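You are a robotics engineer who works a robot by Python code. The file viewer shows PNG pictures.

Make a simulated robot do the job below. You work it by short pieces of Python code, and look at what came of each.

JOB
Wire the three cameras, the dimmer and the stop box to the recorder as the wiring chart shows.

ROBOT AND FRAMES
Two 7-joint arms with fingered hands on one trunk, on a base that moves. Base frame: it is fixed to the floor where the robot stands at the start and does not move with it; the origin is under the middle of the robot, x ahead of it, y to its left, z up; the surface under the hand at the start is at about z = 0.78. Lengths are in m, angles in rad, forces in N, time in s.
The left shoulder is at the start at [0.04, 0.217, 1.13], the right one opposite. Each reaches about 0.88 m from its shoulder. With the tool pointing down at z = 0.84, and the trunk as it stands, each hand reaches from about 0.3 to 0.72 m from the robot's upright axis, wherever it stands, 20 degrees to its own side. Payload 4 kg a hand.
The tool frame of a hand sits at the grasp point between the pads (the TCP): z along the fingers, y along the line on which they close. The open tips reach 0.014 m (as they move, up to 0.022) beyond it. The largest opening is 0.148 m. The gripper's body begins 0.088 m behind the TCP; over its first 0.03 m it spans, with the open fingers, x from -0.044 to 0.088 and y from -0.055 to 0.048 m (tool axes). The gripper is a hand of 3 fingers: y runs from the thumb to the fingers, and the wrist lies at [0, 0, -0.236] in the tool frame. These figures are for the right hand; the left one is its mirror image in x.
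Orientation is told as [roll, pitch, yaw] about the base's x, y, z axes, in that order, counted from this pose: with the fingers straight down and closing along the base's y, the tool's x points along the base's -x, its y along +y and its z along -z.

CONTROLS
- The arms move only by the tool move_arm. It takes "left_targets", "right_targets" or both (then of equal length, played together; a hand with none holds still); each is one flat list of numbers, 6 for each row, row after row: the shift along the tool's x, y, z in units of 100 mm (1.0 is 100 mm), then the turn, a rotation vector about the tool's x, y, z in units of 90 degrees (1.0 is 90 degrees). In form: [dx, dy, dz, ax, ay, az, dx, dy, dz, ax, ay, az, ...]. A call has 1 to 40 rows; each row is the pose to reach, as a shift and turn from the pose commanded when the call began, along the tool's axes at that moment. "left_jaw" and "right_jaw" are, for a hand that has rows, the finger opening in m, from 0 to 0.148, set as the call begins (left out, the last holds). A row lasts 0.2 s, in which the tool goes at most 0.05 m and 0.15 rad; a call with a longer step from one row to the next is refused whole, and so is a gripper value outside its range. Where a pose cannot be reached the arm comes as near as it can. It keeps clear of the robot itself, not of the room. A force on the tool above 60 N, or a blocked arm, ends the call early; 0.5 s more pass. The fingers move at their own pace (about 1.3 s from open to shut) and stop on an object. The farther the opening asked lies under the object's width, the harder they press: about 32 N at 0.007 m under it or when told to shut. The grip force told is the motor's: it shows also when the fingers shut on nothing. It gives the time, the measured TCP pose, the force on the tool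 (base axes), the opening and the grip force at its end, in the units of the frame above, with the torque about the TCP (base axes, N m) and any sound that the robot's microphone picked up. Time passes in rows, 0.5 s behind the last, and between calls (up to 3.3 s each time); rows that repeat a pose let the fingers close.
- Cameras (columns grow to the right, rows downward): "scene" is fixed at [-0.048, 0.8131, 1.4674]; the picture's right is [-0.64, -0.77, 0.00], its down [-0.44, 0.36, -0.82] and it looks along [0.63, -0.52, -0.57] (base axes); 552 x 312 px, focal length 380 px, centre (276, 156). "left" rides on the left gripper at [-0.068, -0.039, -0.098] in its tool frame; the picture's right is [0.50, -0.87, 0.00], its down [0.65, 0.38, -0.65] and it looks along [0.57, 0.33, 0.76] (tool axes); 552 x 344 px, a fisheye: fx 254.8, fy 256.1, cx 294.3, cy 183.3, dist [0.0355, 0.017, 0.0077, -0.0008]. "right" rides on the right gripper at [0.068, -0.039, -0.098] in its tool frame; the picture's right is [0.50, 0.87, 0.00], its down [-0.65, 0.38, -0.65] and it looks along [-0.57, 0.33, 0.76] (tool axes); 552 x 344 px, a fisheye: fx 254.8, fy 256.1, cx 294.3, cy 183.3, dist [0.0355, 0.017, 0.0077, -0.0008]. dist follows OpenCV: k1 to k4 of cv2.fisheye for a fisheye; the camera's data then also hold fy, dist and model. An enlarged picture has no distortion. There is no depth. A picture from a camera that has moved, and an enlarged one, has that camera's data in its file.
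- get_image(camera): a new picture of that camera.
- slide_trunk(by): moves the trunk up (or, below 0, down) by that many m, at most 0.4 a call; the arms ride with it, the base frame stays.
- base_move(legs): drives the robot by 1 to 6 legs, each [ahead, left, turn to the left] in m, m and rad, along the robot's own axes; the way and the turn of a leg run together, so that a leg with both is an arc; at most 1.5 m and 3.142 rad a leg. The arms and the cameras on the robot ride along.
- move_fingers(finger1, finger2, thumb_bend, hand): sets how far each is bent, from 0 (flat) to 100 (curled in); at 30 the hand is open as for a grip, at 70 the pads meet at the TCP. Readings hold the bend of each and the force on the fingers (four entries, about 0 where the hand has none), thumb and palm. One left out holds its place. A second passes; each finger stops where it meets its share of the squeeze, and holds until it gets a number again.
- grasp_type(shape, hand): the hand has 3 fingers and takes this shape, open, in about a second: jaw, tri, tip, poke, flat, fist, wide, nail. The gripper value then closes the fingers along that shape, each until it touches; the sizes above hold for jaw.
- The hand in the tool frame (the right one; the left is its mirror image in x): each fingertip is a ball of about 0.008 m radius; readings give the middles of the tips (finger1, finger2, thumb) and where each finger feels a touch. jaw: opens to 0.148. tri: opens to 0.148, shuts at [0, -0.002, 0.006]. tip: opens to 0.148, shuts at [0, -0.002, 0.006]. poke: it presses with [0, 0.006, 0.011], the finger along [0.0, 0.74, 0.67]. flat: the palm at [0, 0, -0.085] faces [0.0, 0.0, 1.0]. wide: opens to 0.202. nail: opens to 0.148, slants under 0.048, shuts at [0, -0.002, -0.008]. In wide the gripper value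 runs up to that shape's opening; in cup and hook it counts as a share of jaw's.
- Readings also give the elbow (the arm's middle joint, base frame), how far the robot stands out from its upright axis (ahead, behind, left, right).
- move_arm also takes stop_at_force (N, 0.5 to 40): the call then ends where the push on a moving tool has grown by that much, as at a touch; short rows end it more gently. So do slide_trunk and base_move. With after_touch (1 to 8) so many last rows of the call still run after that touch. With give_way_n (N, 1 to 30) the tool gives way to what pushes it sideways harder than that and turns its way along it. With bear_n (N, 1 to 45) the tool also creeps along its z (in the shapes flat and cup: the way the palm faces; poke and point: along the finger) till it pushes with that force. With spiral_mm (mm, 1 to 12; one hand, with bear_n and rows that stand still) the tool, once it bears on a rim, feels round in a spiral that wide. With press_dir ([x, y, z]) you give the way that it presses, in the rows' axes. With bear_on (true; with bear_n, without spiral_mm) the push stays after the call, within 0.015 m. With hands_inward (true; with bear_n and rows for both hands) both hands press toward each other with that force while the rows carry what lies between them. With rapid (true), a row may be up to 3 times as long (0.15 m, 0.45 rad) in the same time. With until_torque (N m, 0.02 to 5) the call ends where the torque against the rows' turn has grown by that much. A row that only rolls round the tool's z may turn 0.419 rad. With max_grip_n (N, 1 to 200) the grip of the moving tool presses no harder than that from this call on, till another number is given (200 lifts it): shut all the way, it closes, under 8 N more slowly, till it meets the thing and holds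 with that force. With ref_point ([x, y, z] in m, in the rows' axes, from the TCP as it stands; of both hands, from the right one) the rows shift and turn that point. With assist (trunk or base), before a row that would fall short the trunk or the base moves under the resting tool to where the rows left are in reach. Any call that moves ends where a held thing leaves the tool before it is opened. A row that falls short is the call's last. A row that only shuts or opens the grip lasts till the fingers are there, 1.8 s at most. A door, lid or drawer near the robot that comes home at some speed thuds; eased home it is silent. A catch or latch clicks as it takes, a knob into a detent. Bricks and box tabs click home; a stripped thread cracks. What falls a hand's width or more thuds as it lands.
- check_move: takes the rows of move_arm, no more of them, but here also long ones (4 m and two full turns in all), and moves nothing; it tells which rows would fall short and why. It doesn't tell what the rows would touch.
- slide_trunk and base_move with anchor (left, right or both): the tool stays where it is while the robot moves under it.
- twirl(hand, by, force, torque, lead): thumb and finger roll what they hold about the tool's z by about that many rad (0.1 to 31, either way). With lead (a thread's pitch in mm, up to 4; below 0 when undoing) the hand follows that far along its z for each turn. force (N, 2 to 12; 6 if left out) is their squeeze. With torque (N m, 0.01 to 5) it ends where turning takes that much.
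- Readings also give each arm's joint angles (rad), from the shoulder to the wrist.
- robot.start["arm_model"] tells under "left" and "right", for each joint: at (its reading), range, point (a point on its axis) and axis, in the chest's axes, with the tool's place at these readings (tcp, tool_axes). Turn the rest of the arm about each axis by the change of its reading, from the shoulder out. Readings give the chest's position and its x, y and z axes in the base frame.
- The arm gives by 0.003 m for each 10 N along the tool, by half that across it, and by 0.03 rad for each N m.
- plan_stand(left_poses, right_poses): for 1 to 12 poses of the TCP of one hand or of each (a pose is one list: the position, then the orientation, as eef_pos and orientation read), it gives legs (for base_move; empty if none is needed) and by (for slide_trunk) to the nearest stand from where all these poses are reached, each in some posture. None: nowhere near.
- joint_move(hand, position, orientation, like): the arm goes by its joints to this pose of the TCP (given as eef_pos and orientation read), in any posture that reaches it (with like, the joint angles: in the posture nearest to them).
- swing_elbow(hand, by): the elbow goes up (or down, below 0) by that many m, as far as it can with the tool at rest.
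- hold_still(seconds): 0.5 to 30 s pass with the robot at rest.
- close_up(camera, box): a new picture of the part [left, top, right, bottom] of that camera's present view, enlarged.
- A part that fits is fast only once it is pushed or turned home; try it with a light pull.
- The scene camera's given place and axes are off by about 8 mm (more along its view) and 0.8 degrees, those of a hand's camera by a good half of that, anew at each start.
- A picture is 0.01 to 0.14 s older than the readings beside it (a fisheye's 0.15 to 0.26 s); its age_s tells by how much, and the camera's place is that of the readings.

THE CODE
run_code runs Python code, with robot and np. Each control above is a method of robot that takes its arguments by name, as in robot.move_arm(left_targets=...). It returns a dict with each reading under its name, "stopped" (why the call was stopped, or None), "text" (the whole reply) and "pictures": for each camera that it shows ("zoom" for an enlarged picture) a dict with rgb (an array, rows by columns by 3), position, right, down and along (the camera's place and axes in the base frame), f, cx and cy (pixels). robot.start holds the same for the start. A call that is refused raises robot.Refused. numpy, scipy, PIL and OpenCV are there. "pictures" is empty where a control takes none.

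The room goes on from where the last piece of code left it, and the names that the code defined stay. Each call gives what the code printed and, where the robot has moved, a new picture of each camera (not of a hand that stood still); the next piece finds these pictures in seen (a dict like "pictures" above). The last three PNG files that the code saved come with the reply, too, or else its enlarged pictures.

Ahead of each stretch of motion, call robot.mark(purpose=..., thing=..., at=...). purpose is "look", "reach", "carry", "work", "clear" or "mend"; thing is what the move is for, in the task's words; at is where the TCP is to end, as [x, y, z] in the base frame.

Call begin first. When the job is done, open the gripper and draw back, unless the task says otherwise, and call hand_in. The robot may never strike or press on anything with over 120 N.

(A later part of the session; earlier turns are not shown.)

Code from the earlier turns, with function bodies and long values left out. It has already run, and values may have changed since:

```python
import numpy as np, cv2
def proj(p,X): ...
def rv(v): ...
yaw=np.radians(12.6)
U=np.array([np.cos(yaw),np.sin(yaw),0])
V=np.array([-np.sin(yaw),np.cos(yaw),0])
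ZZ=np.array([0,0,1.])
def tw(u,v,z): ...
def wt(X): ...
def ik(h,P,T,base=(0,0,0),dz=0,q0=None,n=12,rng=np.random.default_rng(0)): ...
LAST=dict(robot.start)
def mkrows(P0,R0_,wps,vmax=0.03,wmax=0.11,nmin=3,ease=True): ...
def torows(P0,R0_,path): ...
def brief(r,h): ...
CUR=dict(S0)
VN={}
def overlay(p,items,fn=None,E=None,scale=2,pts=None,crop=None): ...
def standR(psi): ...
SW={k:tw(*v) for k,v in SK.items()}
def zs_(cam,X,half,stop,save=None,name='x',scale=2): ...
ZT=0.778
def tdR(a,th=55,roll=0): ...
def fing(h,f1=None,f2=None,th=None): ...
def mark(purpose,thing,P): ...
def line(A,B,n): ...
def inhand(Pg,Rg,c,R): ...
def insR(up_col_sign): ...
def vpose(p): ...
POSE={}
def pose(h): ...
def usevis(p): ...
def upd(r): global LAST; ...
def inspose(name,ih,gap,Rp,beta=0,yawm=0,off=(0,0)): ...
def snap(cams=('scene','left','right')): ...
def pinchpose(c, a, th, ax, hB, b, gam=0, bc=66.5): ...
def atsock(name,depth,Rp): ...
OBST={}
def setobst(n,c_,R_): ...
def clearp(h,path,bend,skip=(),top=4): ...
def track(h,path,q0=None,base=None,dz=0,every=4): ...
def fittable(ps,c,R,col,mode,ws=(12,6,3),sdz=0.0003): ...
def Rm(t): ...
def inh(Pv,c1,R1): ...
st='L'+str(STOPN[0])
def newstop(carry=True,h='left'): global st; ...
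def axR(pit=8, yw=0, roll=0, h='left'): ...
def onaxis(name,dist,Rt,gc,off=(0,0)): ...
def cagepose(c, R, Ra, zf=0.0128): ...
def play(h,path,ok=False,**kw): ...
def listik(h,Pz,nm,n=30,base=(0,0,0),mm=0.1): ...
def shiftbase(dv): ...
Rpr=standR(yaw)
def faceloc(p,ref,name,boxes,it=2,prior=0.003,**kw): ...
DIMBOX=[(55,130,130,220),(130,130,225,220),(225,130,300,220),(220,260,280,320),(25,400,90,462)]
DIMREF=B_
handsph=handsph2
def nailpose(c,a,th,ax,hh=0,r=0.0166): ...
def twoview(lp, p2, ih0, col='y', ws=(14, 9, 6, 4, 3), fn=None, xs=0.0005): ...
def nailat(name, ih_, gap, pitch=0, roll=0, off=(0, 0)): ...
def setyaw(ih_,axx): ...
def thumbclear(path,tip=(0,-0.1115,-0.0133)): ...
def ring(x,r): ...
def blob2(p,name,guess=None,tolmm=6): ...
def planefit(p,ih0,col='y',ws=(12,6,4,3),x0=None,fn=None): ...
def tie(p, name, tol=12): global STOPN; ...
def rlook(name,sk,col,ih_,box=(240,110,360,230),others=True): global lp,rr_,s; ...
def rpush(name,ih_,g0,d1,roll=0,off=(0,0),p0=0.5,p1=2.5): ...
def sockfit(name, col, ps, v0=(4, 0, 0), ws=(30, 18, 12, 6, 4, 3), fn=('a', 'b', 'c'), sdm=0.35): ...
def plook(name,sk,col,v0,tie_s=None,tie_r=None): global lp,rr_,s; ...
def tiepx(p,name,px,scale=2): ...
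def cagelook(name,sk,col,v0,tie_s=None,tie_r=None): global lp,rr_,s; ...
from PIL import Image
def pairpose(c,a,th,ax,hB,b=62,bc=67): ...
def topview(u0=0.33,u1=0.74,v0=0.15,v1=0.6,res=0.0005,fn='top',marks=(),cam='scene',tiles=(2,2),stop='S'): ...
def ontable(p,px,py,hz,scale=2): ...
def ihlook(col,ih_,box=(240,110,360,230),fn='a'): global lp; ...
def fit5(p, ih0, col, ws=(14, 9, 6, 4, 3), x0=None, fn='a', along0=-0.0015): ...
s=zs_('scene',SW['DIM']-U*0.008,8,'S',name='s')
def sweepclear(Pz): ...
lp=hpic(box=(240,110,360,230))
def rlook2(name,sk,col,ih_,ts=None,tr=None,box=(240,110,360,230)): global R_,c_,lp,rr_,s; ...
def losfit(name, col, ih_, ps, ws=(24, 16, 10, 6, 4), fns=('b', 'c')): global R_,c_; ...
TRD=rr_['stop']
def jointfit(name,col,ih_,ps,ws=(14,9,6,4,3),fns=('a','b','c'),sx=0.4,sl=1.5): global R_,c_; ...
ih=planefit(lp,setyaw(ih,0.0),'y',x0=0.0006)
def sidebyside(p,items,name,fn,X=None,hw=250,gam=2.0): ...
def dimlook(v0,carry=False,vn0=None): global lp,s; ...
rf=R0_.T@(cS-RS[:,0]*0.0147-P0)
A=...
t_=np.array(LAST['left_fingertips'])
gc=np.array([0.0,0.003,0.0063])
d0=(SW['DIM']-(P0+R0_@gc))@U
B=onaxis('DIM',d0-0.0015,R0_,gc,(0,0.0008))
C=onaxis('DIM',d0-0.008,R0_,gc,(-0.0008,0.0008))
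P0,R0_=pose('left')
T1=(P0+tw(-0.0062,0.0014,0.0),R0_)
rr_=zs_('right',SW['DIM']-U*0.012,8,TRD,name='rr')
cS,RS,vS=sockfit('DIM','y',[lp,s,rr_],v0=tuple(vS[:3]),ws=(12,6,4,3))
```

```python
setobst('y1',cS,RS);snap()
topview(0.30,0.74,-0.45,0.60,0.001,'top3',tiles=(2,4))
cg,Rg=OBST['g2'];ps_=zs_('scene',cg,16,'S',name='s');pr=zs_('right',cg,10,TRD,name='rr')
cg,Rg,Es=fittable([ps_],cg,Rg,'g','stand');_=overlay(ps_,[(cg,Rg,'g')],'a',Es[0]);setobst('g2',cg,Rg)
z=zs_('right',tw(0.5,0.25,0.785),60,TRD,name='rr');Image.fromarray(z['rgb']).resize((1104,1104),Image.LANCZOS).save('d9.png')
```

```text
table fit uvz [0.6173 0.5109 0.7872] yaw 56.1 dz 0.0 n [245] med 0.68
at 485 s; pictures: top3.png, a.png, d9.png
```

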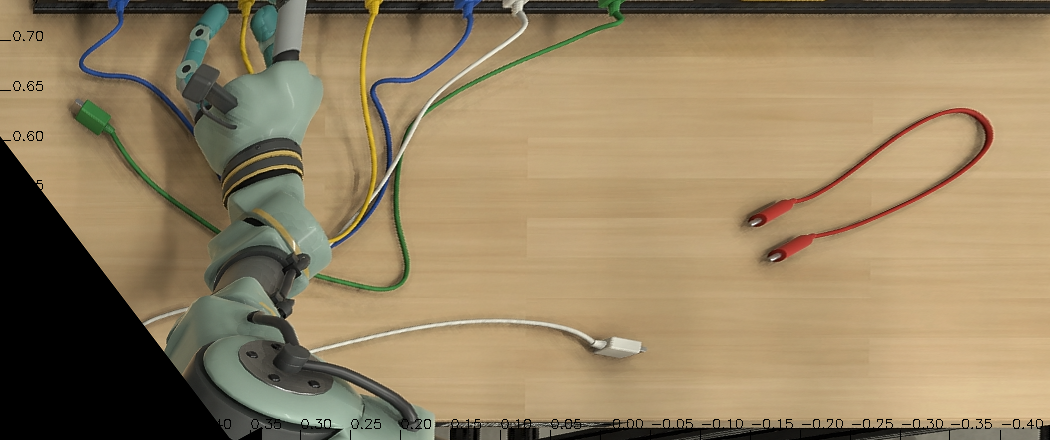

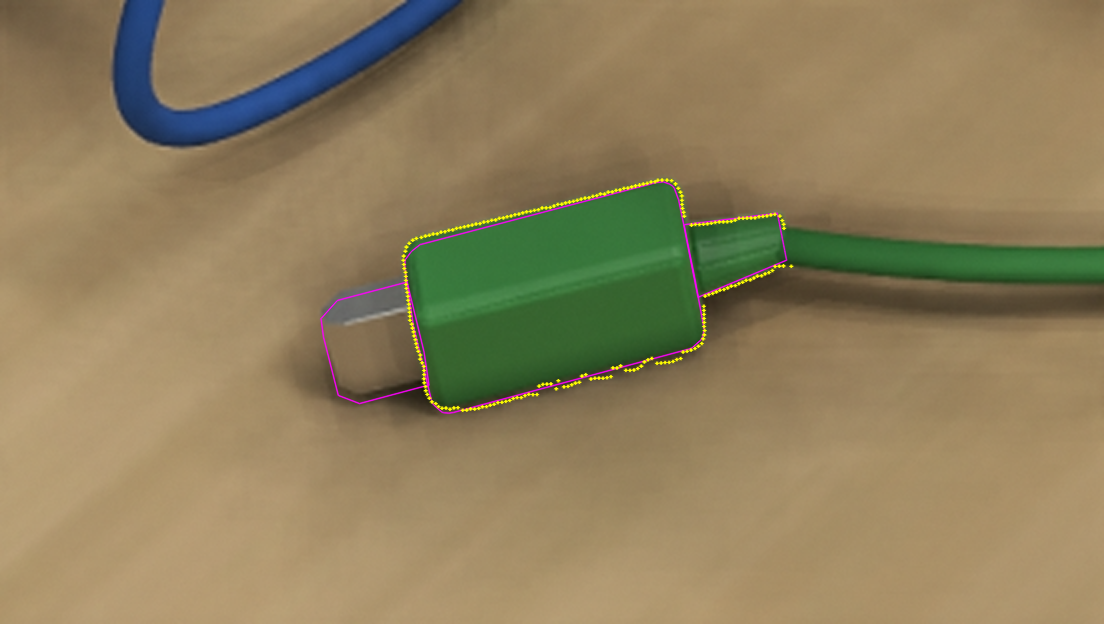

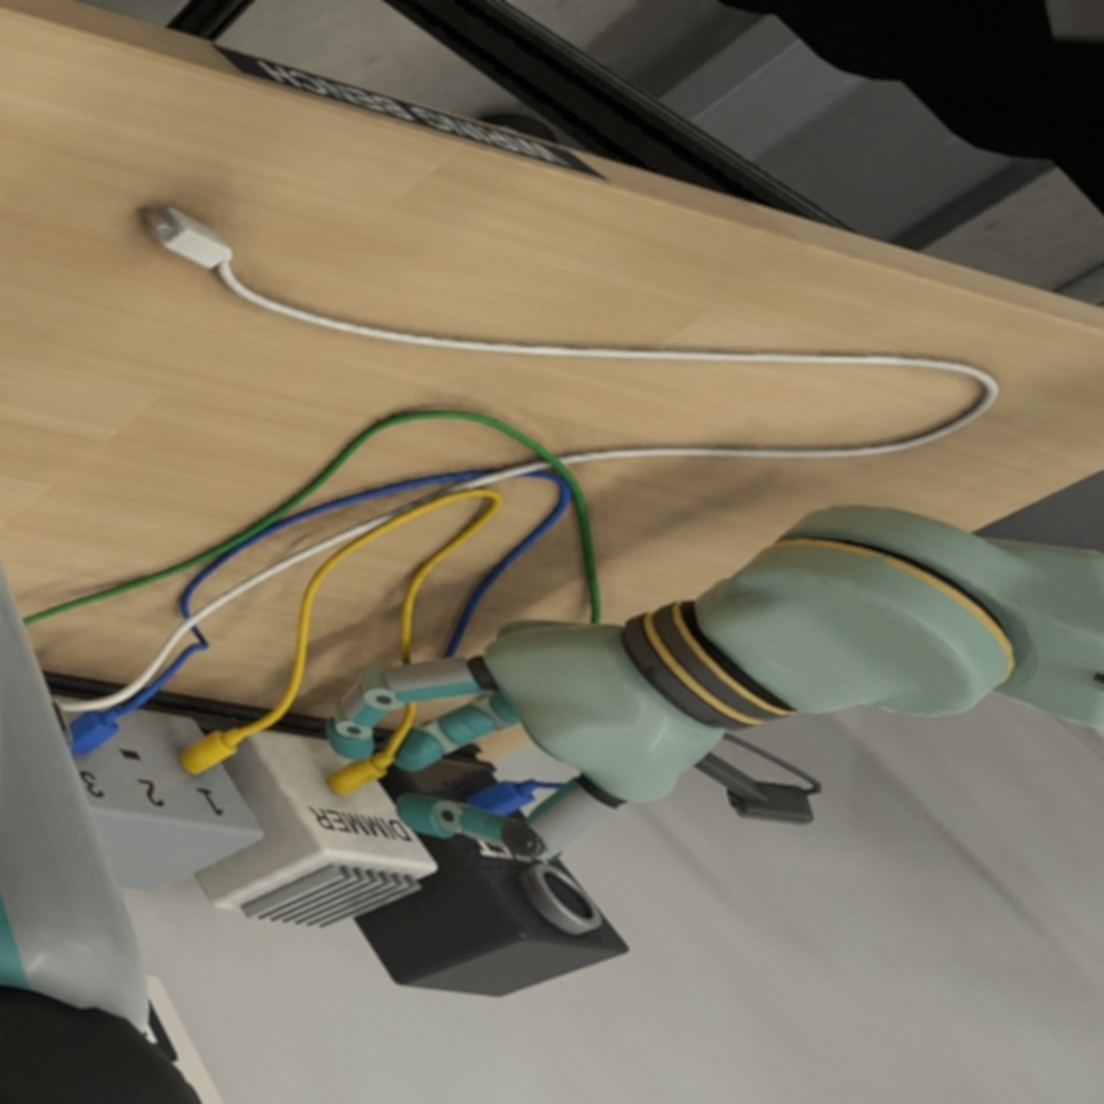

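```python
print({k:v for k,v in LAST.items() if not k.startswith(('left','right'))})
def floorview(fn,z=0.03,u0=-0.5,u1=0.6,v0=-1.2,v1=0.5,res=0.002,cam='right'):
    p=CUR[cam];uu=np.arange(u1,u0,-res);vv=np.arange(v1,v0,-res);VV,UU=np.meshgrid(vv,uu);X=UU.reshape(-1,1)*U+VV.reshape(-1,1)*V+ZZ*z
    uv=proj(p,X).astype(np.float32).reshape(*VV.shape,2);out=cv2.remap(p['rgb'],uv[...,0],uv[...,1],cv2.INTER_CUBIC)
    px=lambda u_,v_:(int((v1-v_)/res),int((u1-u_)/res))
    for u_ in np.arange(-0.4,u1,0.1): cv2.line(out,px(u_,v1),px(u_,v0),(255,255,0),1);cv2.putText(out,'%.1f'%u_,px(u_,v1-0.012),0,0.45,(255,0,0),1)
    for v_ in np.arange(-1.1,v1,0.2): cv2.putText(out,'%.1f'%v_,px(u0+0.02,v_),0,0.45,(255,0,0),1)
    Image.fromarray(out).save(fn+'.png')
floorview('f1')
Rp=insR(-1);ag=Rg[:,0]
Pg=pinchpose(cg,ag,52,-0.005,0.0112,63,gam=10,bc=67);listik('left',Pg,'pick g2')
ihg=inhand(*Pg,cg,Rg);print(ihg[1].round(2))
for sg in (-1,1):
    Pi=inspose('MID',ihg,0.005,insR(sg));print(sg,wt(Pi[0]),wt(Pi[1][:,0]).round(2),wt(Pi[1][:,2]).round(2))
```

```text
9, 174],
        [189, 189, 174],
        [189, 190, 176],
        ...,
        [177, 177, 165],
        [177, 176, 164],
        [177, 177, 164]],

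       [[189, 189, 174],
        [191, 191, 176],
        [190, 191, 176],
        ...,
        [181, 180, 169],
        [176, 176, 164],
        [175, 175, 163]],

       ...,

       [[149, 147, 136],
        [149, 147, 136],
        [151, 148, 137],
        ...,
        [ 54,  55,  53],
        [ 54,  55,  52],
        [ 53,  54,  51]],

       [[149, 148, 135],
        [150, 148, 136],
        [150, 147, 136],
        ...,
        [ 54,  54,  51],
        [ 55,  56,  53],
        [ 53,  54,  51]],

       [[149, 147, 135],
        [150, 148, 136],
        [149, 147, 136],
        ...,
        [ 54,  55,  51],
        [ 55,  56,  53],
        [ 54,  54,  51]]], shape=(312, 552, 3), dtype=uint8)}, 'right': {'position': array([ 0.3856, -0.0444,  1.1581]), 'right': array([-0.4963,  0.8681,  0.0013]), 'down': array([0.6585, 0.3754, 0.6523]), 'along': array([ 0.5658,  0.3246, -0.758 ]), 'f': 254.8, 'cx': 294.3, 'cy': 183.3, 'fy': 256.1, 'dist': array([ 0.0355,  0.017 ,  0.0077, -0.0008]), 'model': 'fisheye', 'age_s': 0.19, 'rgb': array([[[  0,   0,   0],
        [  0,   0,   0],
        [  0,   0,   0],
        ...,
        [  0,   0,   0],
        [  1,   0,   1],
        [  1,   1,   1]],

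       [[  1,   0,   0],
        [  0,   0,   0],
        [  0,   0,   0],
        ...,
        [  0,   0,   0],
        [  0,   0,   0],
        [  0,   0,   0]],

       [[  0,   0,   0],
        [  0,   0,   0],
        [  0,   0,   0],
        ...,
        [  0,   0,   0],
        [  0,   0,   0],
        [  1,   0,   1]],

       ...,

       [[  1,   0,   1],
        [  0,   0,   1],
        [  0,   0,   1],
        ...,
        [162, 160, 148],
        [161, 159, 148],
        [160, 158, 147]],

       [[  1,   0,   1],
        [  1,   0,   1],
        [  0,   0,   1],
        ...,
        [162, 160, 149],
        [161, 159, 147],
        [161, 159, 147]],

       [[  0,   0,   0],
        [  0,   1,   1],
        [  0,   0,   0],
        ...,
        [164, 162, 150],
        [163, 161, 149],
        [162, 160, 148]]], shape=(344, 552, 3), dtype=uint8)}, 'left': {'position': array([0.377 , 0.3824, 1.1926]), 'right': array([-0.4973, -0.8676,  0.0018]), 'down': array([-0.6562,  0.3774,  0.6534]), 'along': array([-0.5675,  0.3238, -0.757 ]), 'f': 254.8, 'cx': 294.3, 'cy': 183.3, 'fy': 256.1, 'dist': array([ 0.0355,  0.017 ,  0.0077, -0.0008]), 'model': 'fisheye', 'age_s': 0.239, 'rgb': array([[[  1,   0,   0],
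        [  0,   0,   0],
        [  0,   1,   0],
        ...,
        [  1,   0,   0],
        [  1,   1,   0],
        [  0,   1,   0]],

       [[  2,   0,   0],
        [  1,   0,   0],
        [  0,   0,   0],
        ...,
        [  1,   0,   0],
        [  0,   0,   0],
        [  0,   0,   0]],

       [[  2,   1,   1],
        [  0,   0,   0],
        [  0,   0,   0],
        ...,
        [  1,   0,   0],
        [  1,   0,   0],
        [  0,   0,   0]],

       ...,

       [[  0,   0,   0],
        [  0,   0,   0],
        [  1,   1,   0],
        ...,
        [ 95,  98,  97],
        [ 96, 100,  98],
        [ 76,  80,  78]],

       [[  0,   0,   0],
        [  0,   0,   0],
        [  0,   0,   0],
        ...,
        [104, 108, 106],
        [ 87,  92,  89],
        [ 65,  71,  67]],

       [[  1,   0,   0],
        [  0,   0,   0],
        [  0,   0,   0],
        ...,
        [ 93,  97,  95],
        [ 76,  82,  77],
        [ 72,  79,  73]]], shape=(344, 552, 3), dtype=uint8)}}, 'arm_model': {'left': {'at': [0.12671, 2.14466, 0.11257, 2.05408, -1.52961, 1.82858, -1.68232], 'range': [[-1.15192, 2.96706], [-0.40143, 2.56563], [-2.56563, 2.56563], [0.03491, 2.51327], [-2.86234, 2.86234], [-2.86234, 2.86234], [-3.00197, 3.00197]], 'point': [[0.036, 0.1445, 0.0012], [0.036, 0.2147, 0.0013], [0.0283, 0.3066, 0.0604], [0.0395, 0.5192, 0.2051], [0.1307, 0.5012, 0.2178], [0.2997, 0.4173, 0.2077], [0.3, 0.4174, 0.1527]], 'axis': [[0.0, -1.0, -0.0017], [0.9915, -0.0002, 0.1299], [0.0705, -0.8389, -0.5397], [0.2198, 0.5408, -0.8119], [-0.8943, 0.4442, 0.0537], [-0.1023, 0.8595, 0.5008], [-0.0067, -0.0015, 1.0]], 'slides': [False, False, False, False, False, False, False], 'tcp': [0.3013, 0.4177, -0.028], 'tool_axes': [[-1.0, -0.0029, -0.0067], [-0.0029, 1.0, 0.0015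], [0.0067, 0.0015, -1.0]]}, 'right': {'at': [1.90991, 0.23894, -1.49278, 1.62787, -1.9511, 2.10452, 2.27853], 'range': [[-1.15192, 2.96706], [-0.40143, 2.56563], [-2.56563, 2.56563], [0.03491, 2.51327], [-2.86234, 2.86234], [-2.86234, 2.86234], [-3.00197, 3.00197]], 'point': [[0.036, -0.1483, 0.0007], [0.036, -0.2185, 0.0006], [0.1363, -0.2445, 0.0363], [0.3761, -0.276, 0.1243], [0.4167, -0.1943, 0.1464], [0.4438, -0.0091, 0.172], [0.4441, -0.0089, 0.117]], 'axis': [[0.0, -1.0, -0.0017], [0.336, 0.0016, -0.9418], [0.9151, -0.2372, 0.3261], [-0.3524, -0.0772, 0.9327], [0.1436, 0.9803, 0.1354], [-0.5585, 0.6612, -0.5009], [0.0053, 0.0035, -1.0]], 'slides': [False, False, False, False, False, False, False], 'tcp': [0.4451, -0.0083, -0.0637], 'tool_axes': [[-1.0, 0.0026, -0.0053], [0.0026, 1.0, 0.0035], [0.0053, 0.0035, -1.0]]}}, 'a touch in row 9; it went on from row 10': '', 'stopped in row 13 (left hand)': "the force on the tool changed by as much as was asked; the commanded pose now lies on the row's line, as far along as the tool got", 'stopped in row 8 (left hand)': "the force on the tool changed by as much as was asked; the commanded pose now lies on the row's line, as far along as the tool got", 'stopped in row 3 (left hand)': 'the held thing left the tool; the commanded pose is now the measured one', 'stopped in row 10 (left hand)': "the force on the tool changed by as much as was asked; the commanded pose now lies on the row's line, as far along as the tool got", 'heard': 'snap', 'stopped in row 11 (left hand)': "the force on the tool changed by as much as was asked; the commanded pose now lies on the row's line, as far along as the tool got", 'stopped in row 4 (left hand)': 'the held thing left the tool; the commanded pose is now the measured one', 'stopped in row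 5 (left hand)': 'the held thing left the tool; the commanded pose is now the measured one', 'stopped in row 7 (left hand)': 'the held thing left the tool; the commanded pose is now the measured one', 'stopped in row 18 (left hand)': "the force on the tool changed by as much as was asked; the commanded pose now lies on the row's line, as far along as the tool got", 'stopped in row 6 (left hand)': 'the held thing left the tool; the commanded pose is now the measured one', 'stopped in row 9 (left hand)': 'the held thing left the tool; the commanded pose is now the measured one', 'stopped in row 12 (left hand)': "the force on the tool changed by as much as was asked; the commanded pose now lies on the row's line, as far along as the tool got"}
pick g2 22
    [ 0.4   0.21  0.65  1.73  0.1  -1.54 -2.43] [0.27 0.26 0.81] 0.57
    [ 0.24  1.07 -0.35  1.73  0.7  -1.68 -1.21] [0.23 0.49 0.96] 0.79
    [ 0.44  1.21 -0.71  1.73  0.76 -1.61 -1.03] [0.25 0.51 1.01] 0.79
    [ 1.31 -0.11  1.86  1.73 -0.2  -0.83  2.21] [0.43 0.11 1.03] 0.3
    [ 0.85  1.29 -1.28  1.73  0.81 -1.53 -0.87] [0.27 0.51 1.05] 0.79
    [ 1.22  1.3  -1.75  1.73  0.83 -1.47 -0.77] [0.28 0.51 1.08] 0.79
    [ 1.64  1.24 -2.31  1.73  0.84 -1.38 -0.63] [0.31 0.5  1.12] 0.25
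    [ 1.65  0.09  2.32  1.73  0.11 -0.67  1.33] [0.45 0.17 1.14] 0.25
    [ 0.44  0.16  0.72  1.73  2.32  1.51 -0.25] [0.28 0.24 0.82] 0.54
    [ 0.7  -0.04  1.08  1.73  2.3   1.28 -0.59] [0.33 0.16 0.86] 0.36
    [ 0.17  0.9  -0.1   1.73  2.7   1.72  0.68] [0.22 0.46 0.91] 0.16
    [ 1.18 -0.13  1.7   1.73  2.43  0.91 -1.17] [0.41 0.11 0.99] 0.27
[[-0.17  0.    0.98]
 [-0.61 -0.79 -0.11]
 [ 0.78 -0.62  0.14]]
-1 [ 0.6857 -0.2882  0.8342] [-0.17  0.   -0.98] [ 0.78  0.62 -0.14]
1 [ 0.6857 -0.2591  0.8341] [-0.17  0.    0.98] [ 0.78 -0.62  0.14]
at 485 s; pictures: f1.png
```

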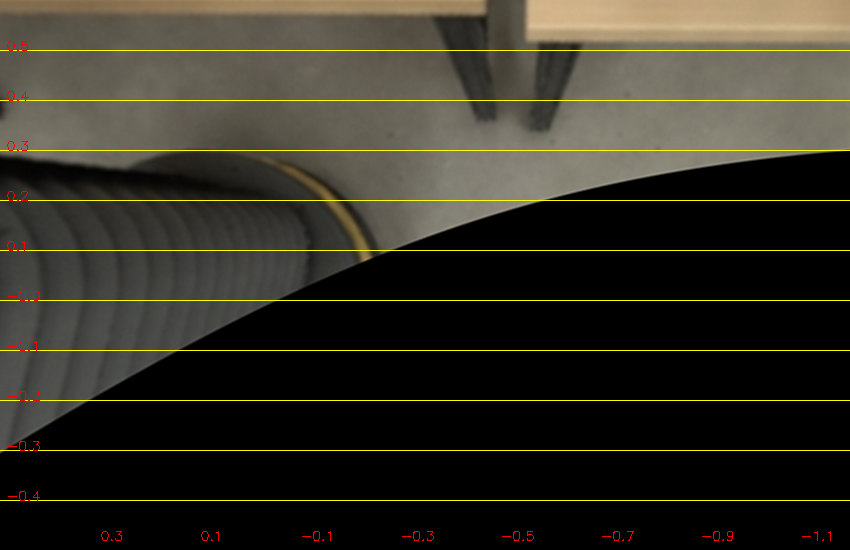

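```python
print(LAST.get('stands out'),LAST.get('trunk travel'),[ (k,LAST[k]) for k in LAST if k.startswith(('robot x','chest'))])
ihr=ih  # round plug in nail pair
cw,Rw=OBST['w2'];cr1,Rr1=OBST['r1'];cr2,Rr2=OBST['r2']
print([round(float(np.degrees(np.arctan2(R_[:,0]@V,R_[:,0]@U))),1) for R_ in (Rw,Rr1,Rr2)])
tests={'MIDins':inspose('MID',ihg,0.005,Rp),'MIDcage':cagepose(*atsock('MID',0.005,Rp),axR(7,1),0.0135),
 'r1pick':nailpose(cr1,Rr1[:,0],26,-0.002),'STOPins':nailat('STOP',ihr,0.006,2,roll=-25),'STOPcage':cagepose(*atsock('STOP',0.005,Rpr),tdR(U,83),0.0135),
 'r2pick':nailpose(cr2,Rr2[:,0],26,-0.002),'7ins':nailat(7,ihr,0.006,2,roll=35),'7cage':cagepose(*atsock(7,0.005,Rpr),tdR(U,83,35),0.0135),
 'wpick':pinchpose(cw,Rw[:,0],52,-0.005,0.0112,63,gam=10,bc=67),'RIGHTins':inspose('RIGHT',ihg,0.005,Rp)}
def bestik(Pz,base,n=14):
    out=[]
    for sg in (-1,1):
        ss=[s_ for s_ in ik('left',*Pz,base,n=n) if np.sign(s_[0][5])==sg and s_[0][1]>0.45 and s_[0][2]<0]
        out.append(max(ss,key=lambda s_:s_[2]) if ss else None)
    return out
for dv in (-0.37,-0.47):
    print('dv',dv)
    for k,Pz in tests.items():
        print('  %-9s'%k,' | '.join('-' if s_ is None else '%s m%.2f e%s'%(s_[0].round(2),s_[2],wt(s_[1]).round(2)) for s_ in bestik(Pz,shiftbase(dv))))
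```

```text
[0.59, 0.276, 0.627, 0.631] None [('robot x, y, heading', [-0.0004, -0.0024, -0.001]), ('chest position', [0.0035, 0.0002, 1.123]), ('chest axes', [[1.0, 0.0, -0.0029], [0.0, 1.0, -0.0002], [0.0029, 0.0002, 1.0]])]
[-99.3, 119.9, 120.2]
dv -0.37
  MIDins    - | -
  MIDcage   [ 1.12  0.67 -1.85  1.8   0.16 -1.8  -2.15] m0.72 e[ 0.4  -0.03  0.99] | [ 0.43  0.51 -0.77  1.8   2.11  1.27 -0.62] m0.72 e[ 0.28 -0.05  0.84]
  r1pick    [ 1.35  0.72 -1.65  1.54  2.24 -2.26  0.85] m0.60 e[ 0.42 -0.02  1.06] | [ 1.53  0.69 -1.95  1.54 -2.22  1.98  2.54] m0.47 e[ 0.43 -0.03  1.11]
  STOPins   [ 1.02  1.04 -1.12  1.52  1.53 -0.99 -2.09] m0.91 e[0.34 0.08 1.03] | [ 1.36  1.07 -1.65  1.52 -1.94  0.73  0.68] m0.92 e[0.35 0.08 1.09]
  STOPcage  [ 0.28  0.77 -0.61  1.86 -0.32 -1.03 -1.45] m0.66 e[0.24 0.05 0.87] | [ 0.77  0.98 -1.39  1.85  2.17  1.36  1.5 ] m0.66 e[0.32 0.07 0.97]
  r2pick    [ 1.49  0.7  -1.89  1.68  2.24 -2.03  0.87] m0.63 e[ 0.43 -0.03  1.1 ] | [ 1.17  0.72 -1.39  1.68 -2.86  2.59  2.24] m0.00 e[ 0.41 -0.02  1.02]
  7ins      [ 1.2   0.99 -1.44  1.53  1.1  -1.72 -1.84] m0.98 e[0.36 0.06 1.05] | [ 0.7   0.77 -0.54  1.53  2.68  1.97 -0.33] m0.19 e[0.34 0.02 0.94]
  7cage     [-0.    0.9  -0.22  1.72 -0.46 -0.65 -2.04] m0.79 e[0.18 0.1  0.9 ] | [ 0.2   1.12 -0.67  1.72  2.17  0.89  1.1 ] m0.69 e[0.22 0.13 0.96]
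  wpick     [-0.14  1.35 -0.17  1.42  2.86 -1.85  1.76] m0.00 e[0.19 0.17 1.04] | [-0.1   1.39 -0.27  1.42 -1.38  1.8  -2.57] m0.44 e[0.19 0.18 1.06]
  RIGHTins  - | -
dv -0.47
  MIDins    - | -
  MIDcage   [ 0.79  0.92 -1.4   1.86 -0.15 -1.44 -2.45] m0.55 e[ 0.33 -0.04  0.96] | [ 0.28  0.69 -0.58  1.86  2.26  1.06 -0.52] m0.61 e[ 0.24 -0.08  0.86]
  r1pick    [ 1.37  0.93 -1.69  1.57  2.13 -2.16  0.61] m0.70 e[ 0.38 -0.06  1.08] | [ 1.47  0.91 -1.86  1.57 -2.37  2.03  2.34] m0.49 e[ 0.39 -0.06  1.1 ]
  STOPins   [ 0.64  0.98 -0.41  1.37  1.65 -1.31 -2.41] m0.59 e[ 0.3  -0.01  0.98] | [ 1.12  1.18 -1.31  1.37 -1.72  0.84  0.19] m1.14 e[0.31 0.01 1.07]
  STOPcage  [ 0.06  0.85 -0.29  1.79 -0.35 -0.7  -1.57] m0.72 e[ 0.2  -0.02  0.88] | [ 0.85  1.18 -1.56  1.79  2.14  1.18  1.84] m0.72 e[0.29 0.02 1.02]
  r2pick    [ 1.43  0.94 -1.81  1.73  2.15 -2.09  0.73] m0.71 e[ 0.38 -0.05  1.09] | [ 1.44  0.94 -1.83  1.73 -2.4   2.08  2.45] m0.46 e[ 0.38 -0.05  1.09]
  7ins      - | [ 1.42  1.13 -1.81  1.42 -2.82  1.34  0.37] m0.04 e[ 0.34 -0.    1.1 ]
  7cage     [-0.09  1.06 -0.17  1.51 -0.82 -0.43 -1.6 ] m1.00 e[0.18 0.04 0.94] | [-0.09  1.04 -0.14  1.51  2.13  0.41  1.28] m0.73 e[0.17 0.03 0.94]
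  wpick     - | -
  RIGHTins  - | -
at 485 s; pictures: none, as the robot has not moved
```

```python
listik('left',inspose(4,ihg,0.005,Rp),'port4 base0',mm=0.0)
for dv in (-0.37,-0.47,-0.55):
    listik('left',tests['MIDins'],'MID %.2f'%dv,base=shiftbase(dv),mm=0.0)
for dv in (-0.47,-0.55):
    listik('left',tests['RIGHTins'],'RIGHT %.2f'%dv,base=shiftbase(dv),mm=0.0)
```

```text
port4 base0 16
    [ 0.44 -0.24 -0.05  1.37 -1.1  -1.27  3.  ] [0.24 0.08 0.82] 0.0
    [ 0.57  0.12 -0.63  1.37 -0.41 -1.86 -2.87] [0.31 0.18 0.84] 0.13
    [ 0.71  0.26 -0.96  1.37  0.01 -2.15 -2.55] [0.35 0.21 0.87] 0.45
    [ 1.28  0.31 -1.99  1.37  1.18 -2.49 -1.61] [0.44 0.21 1.02] 0.37
    [ 0.45 -0.15 -0.18  1.37  1.39  1.4  -0.87] [0.26 0.1  0.82] 0.25
    [ 0.45 -0.4   0.2   1.37  1.21  1.01 -0.76] [0.23 0.03 0.84] 0.0
    [ 0.67  0.22 -0.86  1.37  1.63  2.07 -0.91] [0.34 0.2  0.86] 0.62
    [ 0.85  0.33 -1.22  1.37  1.77  2.33 -0.86] [0.38 0.23 0.9 ] 0.53
MID -0.37 17
    [ 0.54 -0.09 -0.42  1.26 -0.74 -1.66 -3.  ] [ 0.28 -0.26  0.83] 0.0
    [ 0.7   0.11 -0.87  1.26 -0.15 -2.08 -2.63] [ 0.34 -0.21  0.86] 0.37
    [ 0.84  0.2  -1.16  1.26  0.25 -2.3  -2.34] [ 0.37 -0.19  0.9 ] 0.56
    [ 1.1   0.24 -1.67  1.26  0.9  -2.52 -1.84] [ 0.42 -0.19  0.97] 0.35
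    [ 0.49 -0.27 -0.13  1.26  1.26  1.37 -0.8 ] [ 0.25 -0.31  0.84] 0.13
    [ 0.77  0.16 -1.02  1.26  1.64  2.19 -0.89] [ 0.36 -0.2   0.88] 0.56
MID -0.47 23
    [ 0.4  -0.04 -0.17  1.49 -0.84 -1.38  3.  ] [ 0.25 -0.32  0.81] 0.0
    [ 0.41 -0.29  0.18  1.49 -1.2  -0.99  2.79] [ 0.23 -0.4   0.82] 0.11
    [ 0.5   0.23 -0.57  1.49 -0.39 -1.79 -2.94] [ 0.3  -0.25  0.83] 0.06
    [ 0.7   0.42 -1.01  1.49  0.11 -2.16 -2.51] [ 0.35 -0.2   0.88] 0.49
    [ 0.44  0.09 -0.35  1.49  1.57  1.58 -0.92] [ 0.27 -0.29  0.81] 0.5
    [ 0.44 -0.4   0.36  1.49  1.34  0.81 -0.83] [ 0.23 -0.44  0.83] 0.0
    [ 0.65  0.38 -0.89  1.49  1.72  2.07 -0.88] [ 0.34 -0.21  0.86] 0.78
    [ 1.13  0.49 -1.75  1.49  2.12  2.47 -0.59] [ 0.42 -0.19  0.98] 0.4
MID -0.55 25
    [ 0.34 -0.01  0.05  1.59 -0.83 -1.15  2.79] [ 0.24 -0.38  0.8 ] 0.21
    [ 0.41 -0.3   0.44  1.59 -1.13 -0.71  2.49] [ 0.23 -0.48  0.82] 0.1
    [ 0.42  0.38 -0.47  1.59 -0.35 -1.68 -3.  ] [ 0.28 -0.27  0.83] 0.0
    [ 0.93  0.69 -1.44  1.59  0.51 -2.25 -2.13] [ 0.38 -0.2   0.95] 0.62
    [ 1.19  0.67 -1.86  1.59  0.82 -2.32 -1.82] [ 0.41 -0.21  1.01] 0.54
    [ 1.54 -0.4   2.52  1.59  1.47 -1.01 -1.16] [ 0.39 -0.55  1.1 ] 0.0
    [ 0.37 -0.17  0.27  1.59  1.66  0.9  -1.  ] [ 0.23 -0.44  0.8 ] 0.23
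    [ 0.36  0.2  -0.21  1.59  1.72  1.43 -0.93] [ 0.26 -0.32  0.8 ] 0.6
    [ 0.48 -0.4   0.62  1.59  1.63  0.53 -1.04] [ 0.24 -0.51  0.84] 0.0
    [ 0.7   0.63 -1.06  1.59  1.91  2.09 -0.74] [ 0.34 -0.21  0.9 ] 0.77
RIGHT -0.47 11
    [ 0.55 -0.16 -0.38  1.2  -0.83 -1.63 -3.  ] [ 0.28 -0.39  0.84] 0.0
    [ 0.63 -0.02 -0.66  1.2  -0.46 -1.89 -2.81] [ 0.31 -0.35  0.85] 0.2
    [ 0.76  0.1  -0.98  1.2  -0.02 -2.16 -2.52] [ 0.35 -0.32  0.88] 0.48
    [ 0.91  0.16 -1.28  1.2   0.39 -2.36 -2.22] [ 0.38 -0.31  0.91] 0.5
    [ 0.53 -0.22 -0.28  1.2   1.29  1.53 -0.81] [ 0.27 -0.4   0.84] 0.18
    [ 0.85  0.15 -1.18  1.2   1.71  2.3  -0.86] [ 0.37 -0.31  0.9 ] 0.55
RIGHT -0.55 23
    [ 0.43 -0.17 -0.11  1.41 -1.   -1.31  3.  ] [ 0.25 -0.45  0.82] 0.0
    [ 0.54  0.14 -0.6   1.41 -0.43 -1.83 -2.91] [ 0.3  -0.36  0.83] 0.09
    [ 0.45 -0.4   0.25  1.41 -1.4  -0.95  2.86] [ 0.23 -0.52  0.84] 0.0
    [ 0.73  0.32 -1.01  1.41  0.09 -2.18 -2.5 ] [ 0.35 -0.32  0.88] 0.5
    [ 0.91  0.39 -1.34  1.41  0.5  -2.39 -2.16] [ 0.39 -0.3   0.92] 0.47
    [ 1.18  0.39 -1.82  1.41  1.02 -2.51 -1.72] [ 0.43 -0.31  0.99] 0.35
    [ 0.47 -0.01 -0.34  1.41  1.49  1.57 -0.91] [ 0.27 -0.4   0.82] 0.39
    [ 0.45 -0.4   0.25  1.41  1.24  0.95 -0.78] [ 0.23 -0.52  0.84] 0.0
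    [ 0.67  0.28 -0.89  1.41  1.66  2.09 -0.91] [ 0.34 -0.33  0.86] 0.68
at 485 s; pictures: none, as the robot has not moved
```

```python
usevis(lp);P0,R0_=pose('left')
Ph=(Pg[0]+ZZ*0.07,Pg[1])
wps=[(P0-U*0.022+ZZ*0.010,R0_),(tw(0.63,0.43,0.875),rv(ZZ*np.radians(15))@tdR(U,72)),Ph]
path=mkrows(P0,R0_,wps,vmax=0.02,wmax=0.1)
clearp('left',path,[62,62,62]);track('left',path,every=3);clearp('left',[Ph],[30,30,30])
print(robot.check_move(left_targets=torows(P0,R0_,path))['text'])
S=handsph('left',[63,63,63]);mk=[(Pg[0]+Pg[1]@s_[1],s_[2]) for s_ in S if (Pg[0]+Pg[1]@s_[1])[2]-s_[2]-ZT<0.02]
topview(0.50,0.74,0.38,0.60,0.0003,'top4',mk)
```

```text
visual-read tcp mm [-0.4  0.9 -0.6] [0.05 0.02 0.02]
   plugs mm: [('y1', 8.1, 'f2ball', 0), ('inLEFT', 49.1, 'f2tip', 12), ('g2', 55.4, 'f2tip', 12), ('y2', 76.5, 'f2pip', 0)]
   clearance mm: [('dim', np.float64(30.0), 'thtip', 0), ('table', np.float64(30.2), 'body', 0), ('rail', np.float64(46.5), 'f1tip', 0)]
    2 [ 0.64  1.36 -1.34  1.81 -0.5  -1.01 -0.61] elb [0.24 0.53 1.05] m 0.70 dq 0.06
    5 [ 0.75  1.44 -1.29  1.99  0.17 -1.24 -0.9 ] elb [0.23 0.54 1.08] m 0.52 dq 0.19
    8 [ 0.84  1.42 -1.23  1.97  0.62 -1.48 -0.96] elb [0.24 0.53 1.08] m 0.54 dq 0.14
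    11 [ 0.91  1.37 -1.18  1.85  0.93 -1.65 -0.95] elb [0.26 0.52 1.08] m 0.66 dq 0.07
    12 [ 0.92  1.36 -1.18  1.83  0.96 -1.67 -0.95] elb [0.26 0.52 1.08] m 0.68 dq 0.03
   plugs mm: [('y1', 47.5, 'f2dist', 0), ('inLEFT', 59.5, 'f2ball', 0), ('g2', 68.0, 'f2ball', 0), ('y2', 149.6, 'f2pip', 0)]
   clearance mm: [('table', np.float64(47.4), 'f1tip', 0), ('LEFTlens', np.float64(55.0), 'thtip', 0), ('LEFT', np.float64(60.2), 'thtip', 0)]
every row is in reach
left fingertips at the last pose, as now bent (base frame): [[0.463, 0.642, 0.86], [0.496, 0.621, 0.86], [0.49, 0.65, 0.887]]
at 485 s; pictures: scene, top4.png
```

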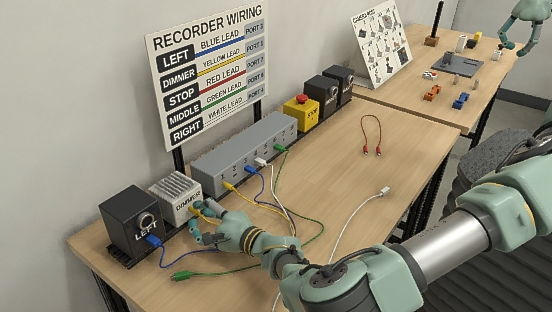

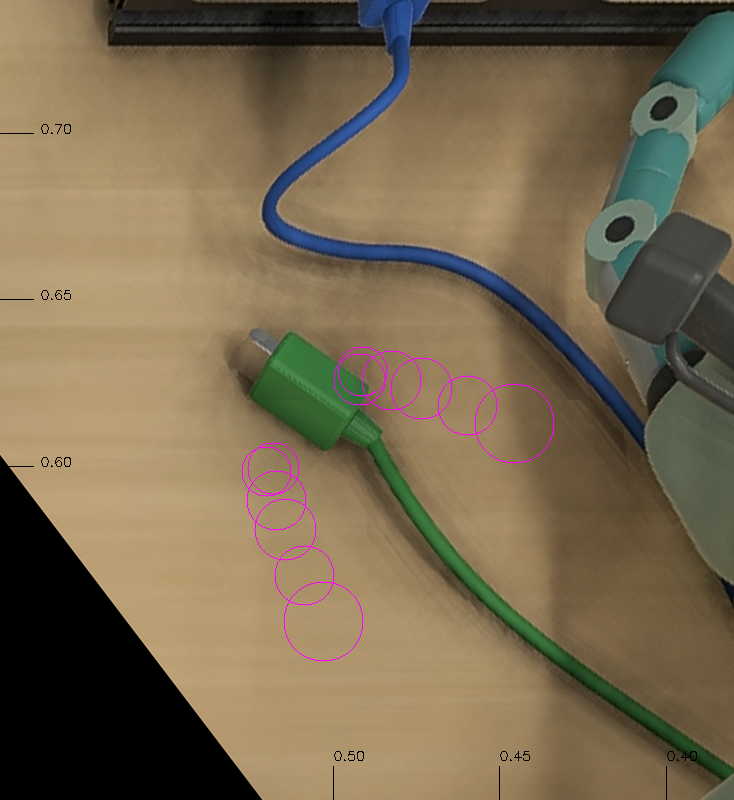

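```python
mark('reach','green plug for the middle camera',Pg[0])
r=play('left',path,max_grip_n=200)
r=upd(robot.grasp_type(shape='jaw',hand='left'));brief(r,'left')
POSE['left']=(LAST['clock'],Ph)
P3=(Pg[0]+ZZ*0.034,Pg[1]);path=mkrows(*Ph,[P3],vmax=0.008)
r=play('left',path+[P3]*2,left_jaw=0.022)
newstop(False,'left');pl=zs_('left',cg,50,st,name='x');ps_=zs_('scene',cg,16,'S',name='s')
c2,R2,Es=fittable([pl],cg,Rg,'g','stand',ws=(30,20,12,6,3));_=overlay(pl,[(c2,R2,'g')],'a',Es[0]);print(wt(c2-cg)*1000,wt(vpose(pl)[0]))
```

```text
t 488.2 stopped None | uvz [0.6149 0.505  0.8733] F(uvz) [ 1.1  0.2 -0.2] T [ 0.02  0.01 -0.03] w 0.0246 gf 0.0
   q [0.909, 1.37, -1.129, 1.847, 0.99, -1.698, -0.962] elb [0.257 0.524 1.072] bend [62.0, 62.0, 62.0] ff [0.0, 0.0, 0.0, 0.0, 0.0, 0.1] tips [[-0.0193, 0.0109, 0.0059], [0.0208, 0.0116, 0.0049], [-0.0003, -0.0241, 0.006]]
   > left joints allow a turn about the tool's z of: [2.094, -4.014]
   err mm(uvz) [ 0.3 -0.5  1. ] deg [-0.1  -0.16  0.03] rows 13
t 489.1 stopped None | uvz [0.615  0.505  0.8732] F(uvz) [ 0.9  0.2 -0.3] T [-0.02 -0.01  0.02] w 0.1407 gf 0.1
   q [0.909, 1.37, -1.129, 1.847, 0.99, -1.698, -0.962] elb [0.257 0.524 1.072] bend [31.0, 31.0, 32.0] ff [0.1, 0.1, 0.0, 0.0, 0.0, 0.0] tips [[-0.0697, 0.0402, 0.0071], [0.0695, 0.0396, 0.0074], [-0.0006, -0.0804, 0.0077]]
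t 491.4 stopped None | uvz [0.6154 0.5043 0.8377] F(uvz) [-0.5  0.4  0.6] T [ 0.02 -0.01 -0.05] w 0.0294 gf 12.0
   q [0.85, 1.34, -1.159, 1.805, 0.904, -1.632, -0.925] elb [0.26  0.517 1.059] bend [68.0, 68.0, 61.0] ff [0.0, 0.1, 0.0, 0.1, 0.1, 0.1] tips [[-0.0111, 0.006, 0.0029], [0.0119, 0.0069, 0.0026], [0.0009, -0.022, 0.0044]]
   > left joints allow a turn about the tool's z of: [2.094, -6.283]
   err mm(uvz) [ 0.5 -0.6  0.5] deg [-0.06 -0.01 -0.08] rows 8
  table fit uvz [0.6169 0.5092 0.7871] yaw 53.8 dz 0.0 n [72] med 0.31
[-0.3716 -1.6357 -0.0249] [0.6148 0.5038 0.8367]
at 492 s; pictures: scene, left, a.png
```

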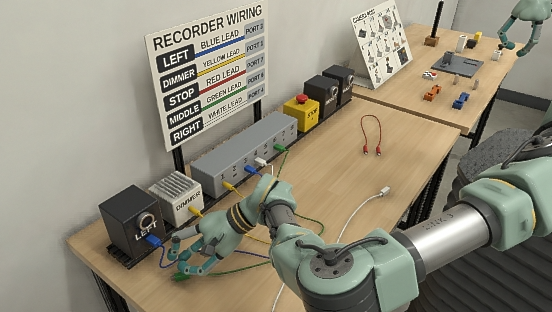

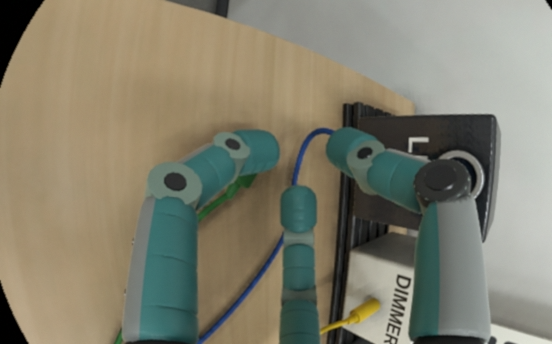

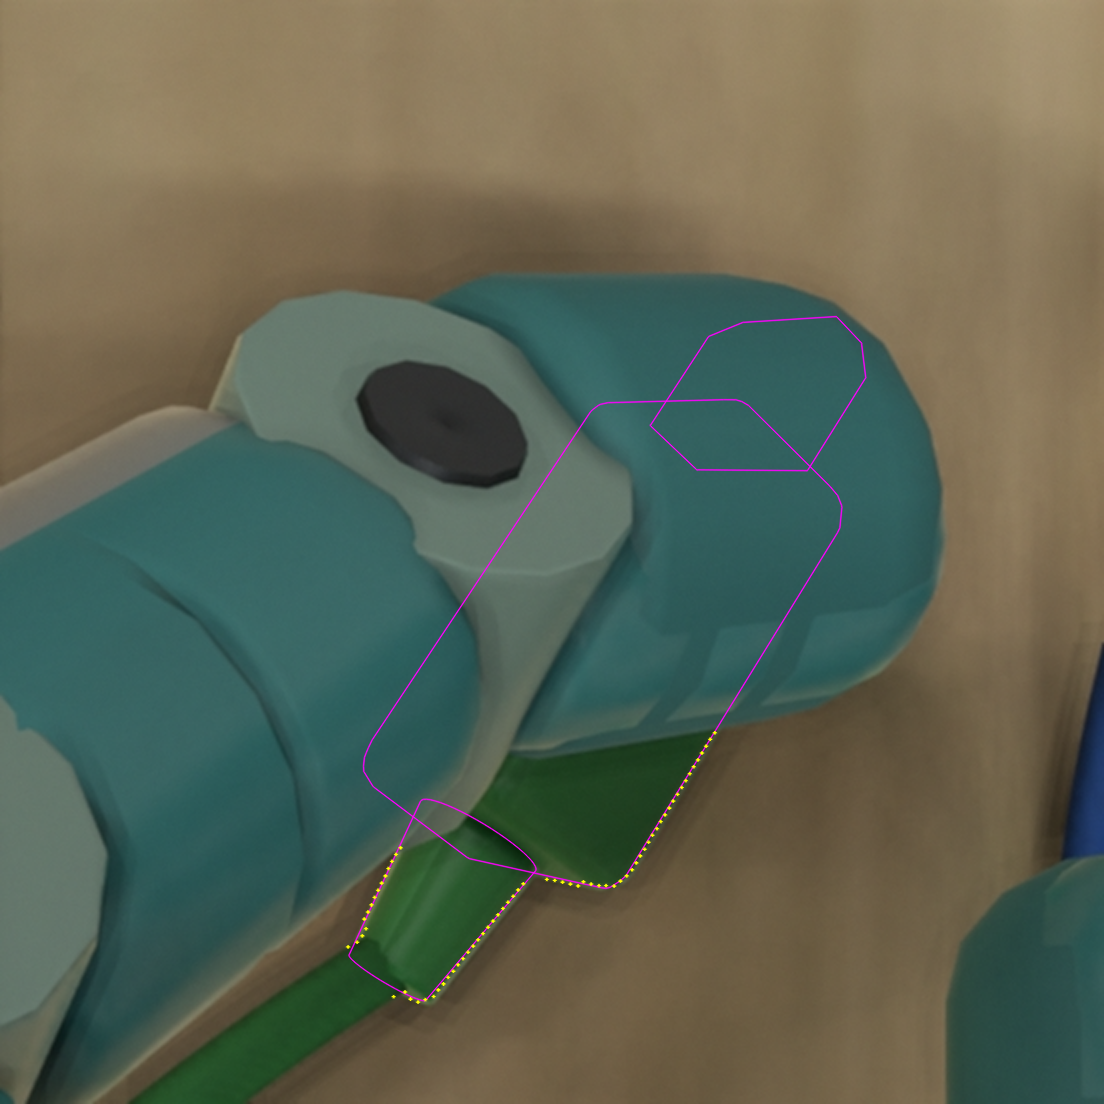

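```python
r=fing('left',63,63,100)
if LAST['left_bend'][2]<90: r=fing('left',63,63,100)
cg=tw(0.617,0.5094,0.7872);Rg=standR(yaw+np.radians(55.3));ag=Rg[:,0];setobst('g2',cg,Rg)
Pg=pinchpose(cg,ag,52,-0.005,0.0112,63,gam=10,bc=67)
POSE['left']=(LAST['clock'],vpose(pl));P0,R0_=pose('left')
path=mkrows(P0,R0_,[(Pg[0]+ZZ*0.018,Pg[1]),Pg],vmax=0.007);clearp('left',path,LAST['left_bend'],top=2)
r=play('left',path+[Pg],stop_at_force=4,ok=True);print(LAST['left_touch'])
newstop(True,'left');pl=zs_('left',cg,45,st,name='x')
c2,R2,Es=fittable([pl],cg,Rg,'g','stand',ws=(30,20,12,6,3));_=overlay(pl,[(c2,R2,'g')],'a',Es[0]);print(wt(c2-cg)*1000);_=inh(vpose(pl),c2,R2)
```

```text
t 492.9 stopped None | uvz [0.6154 0.5044 0.8379] F(uvz) [-0.4  0.1 -0.2] T [ 0.    0.   -0.02] w 0.0376 gf 0.1
   q [0.85, 1.34, -1.159, 1.806, 0.904, -1.632, -0.925] elb [0.26  0.517 1.059] bend [63.0, 63.0, 100.0] ff [0.0, 0.0, 0.0, 0.0, 0.0, 0.0] tips [[-0.018, 0.0097, 0.0063], [0.0183, 0.0097, 0.0066], [-0.0009, 0.0265, -0.0418]]
   plugs mm: [('g2', 3.8, 'f2ball', 4), ('inLEFT', 47.3, 'f2tip', 0)]
   clearance mm: [('table', np.float64(1.4), 'f1tip', 5), ('LEFT', np.float64(84.2), 'f2tip', 0), ('LEFTlens', np.float64(86.3), 'f2dist', 0)]
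t 495.0 stopped None | uvz [0.6138 0.5064 0.8026] F(uvz) [0.5 0.3 0.3] T [-0.03  0.02  0.02] w 0.0357 gf 0.1
   q [0.796, 1.309, -1.183, 1.754, 0.819, -1.553, -0.906] elb [0.263 0.515 1.044] bend [63.0, 63.0, 100.0] ff [0.1, 0.1, 0.1, 0.0, 0.1, 0.1] tips [[-0.018, 0.0097, 0.0063], [0.0183, 0.0097, 0.0066], [-0.0005, 0.0275, -0.0378]]
   > left joints allow a turn about the tool's z of: [2.094, -6.283]
   err mm(uvz) [-0.7  0.9 -0.4] deg [-0.22 -0.23 -0.14] rows 7
[[-0.0026, 0.0079, 0.01], [0.0063, 0.0058, 0.0112], [0.0005, 0.0028, 0.0055]]
  table fit uvz [0.6156 0.5107 0.7869] yaw 54.8 dz -0.2 n [214] med 0.84
[-1.4002  1.2579 -0.3143]
  in hand mm [-3.7  8.8 11.4] axis [-0.158 -0.61   0.776] thick [ 0.987 -0.098  0.125]
  touch [array([-0.7,  1.5,  1. ]), array([ 0.1,  2.5, 10.2]), array([-1.6,  8.3,  4. ])] tips [array([ -2.2,   2.4, -14.8]), array([-7.7,  2.2, 21.1]), array([-50.1,  15.7,  -4.8])]
at 495 s; pictures: scene, left, a.png
```

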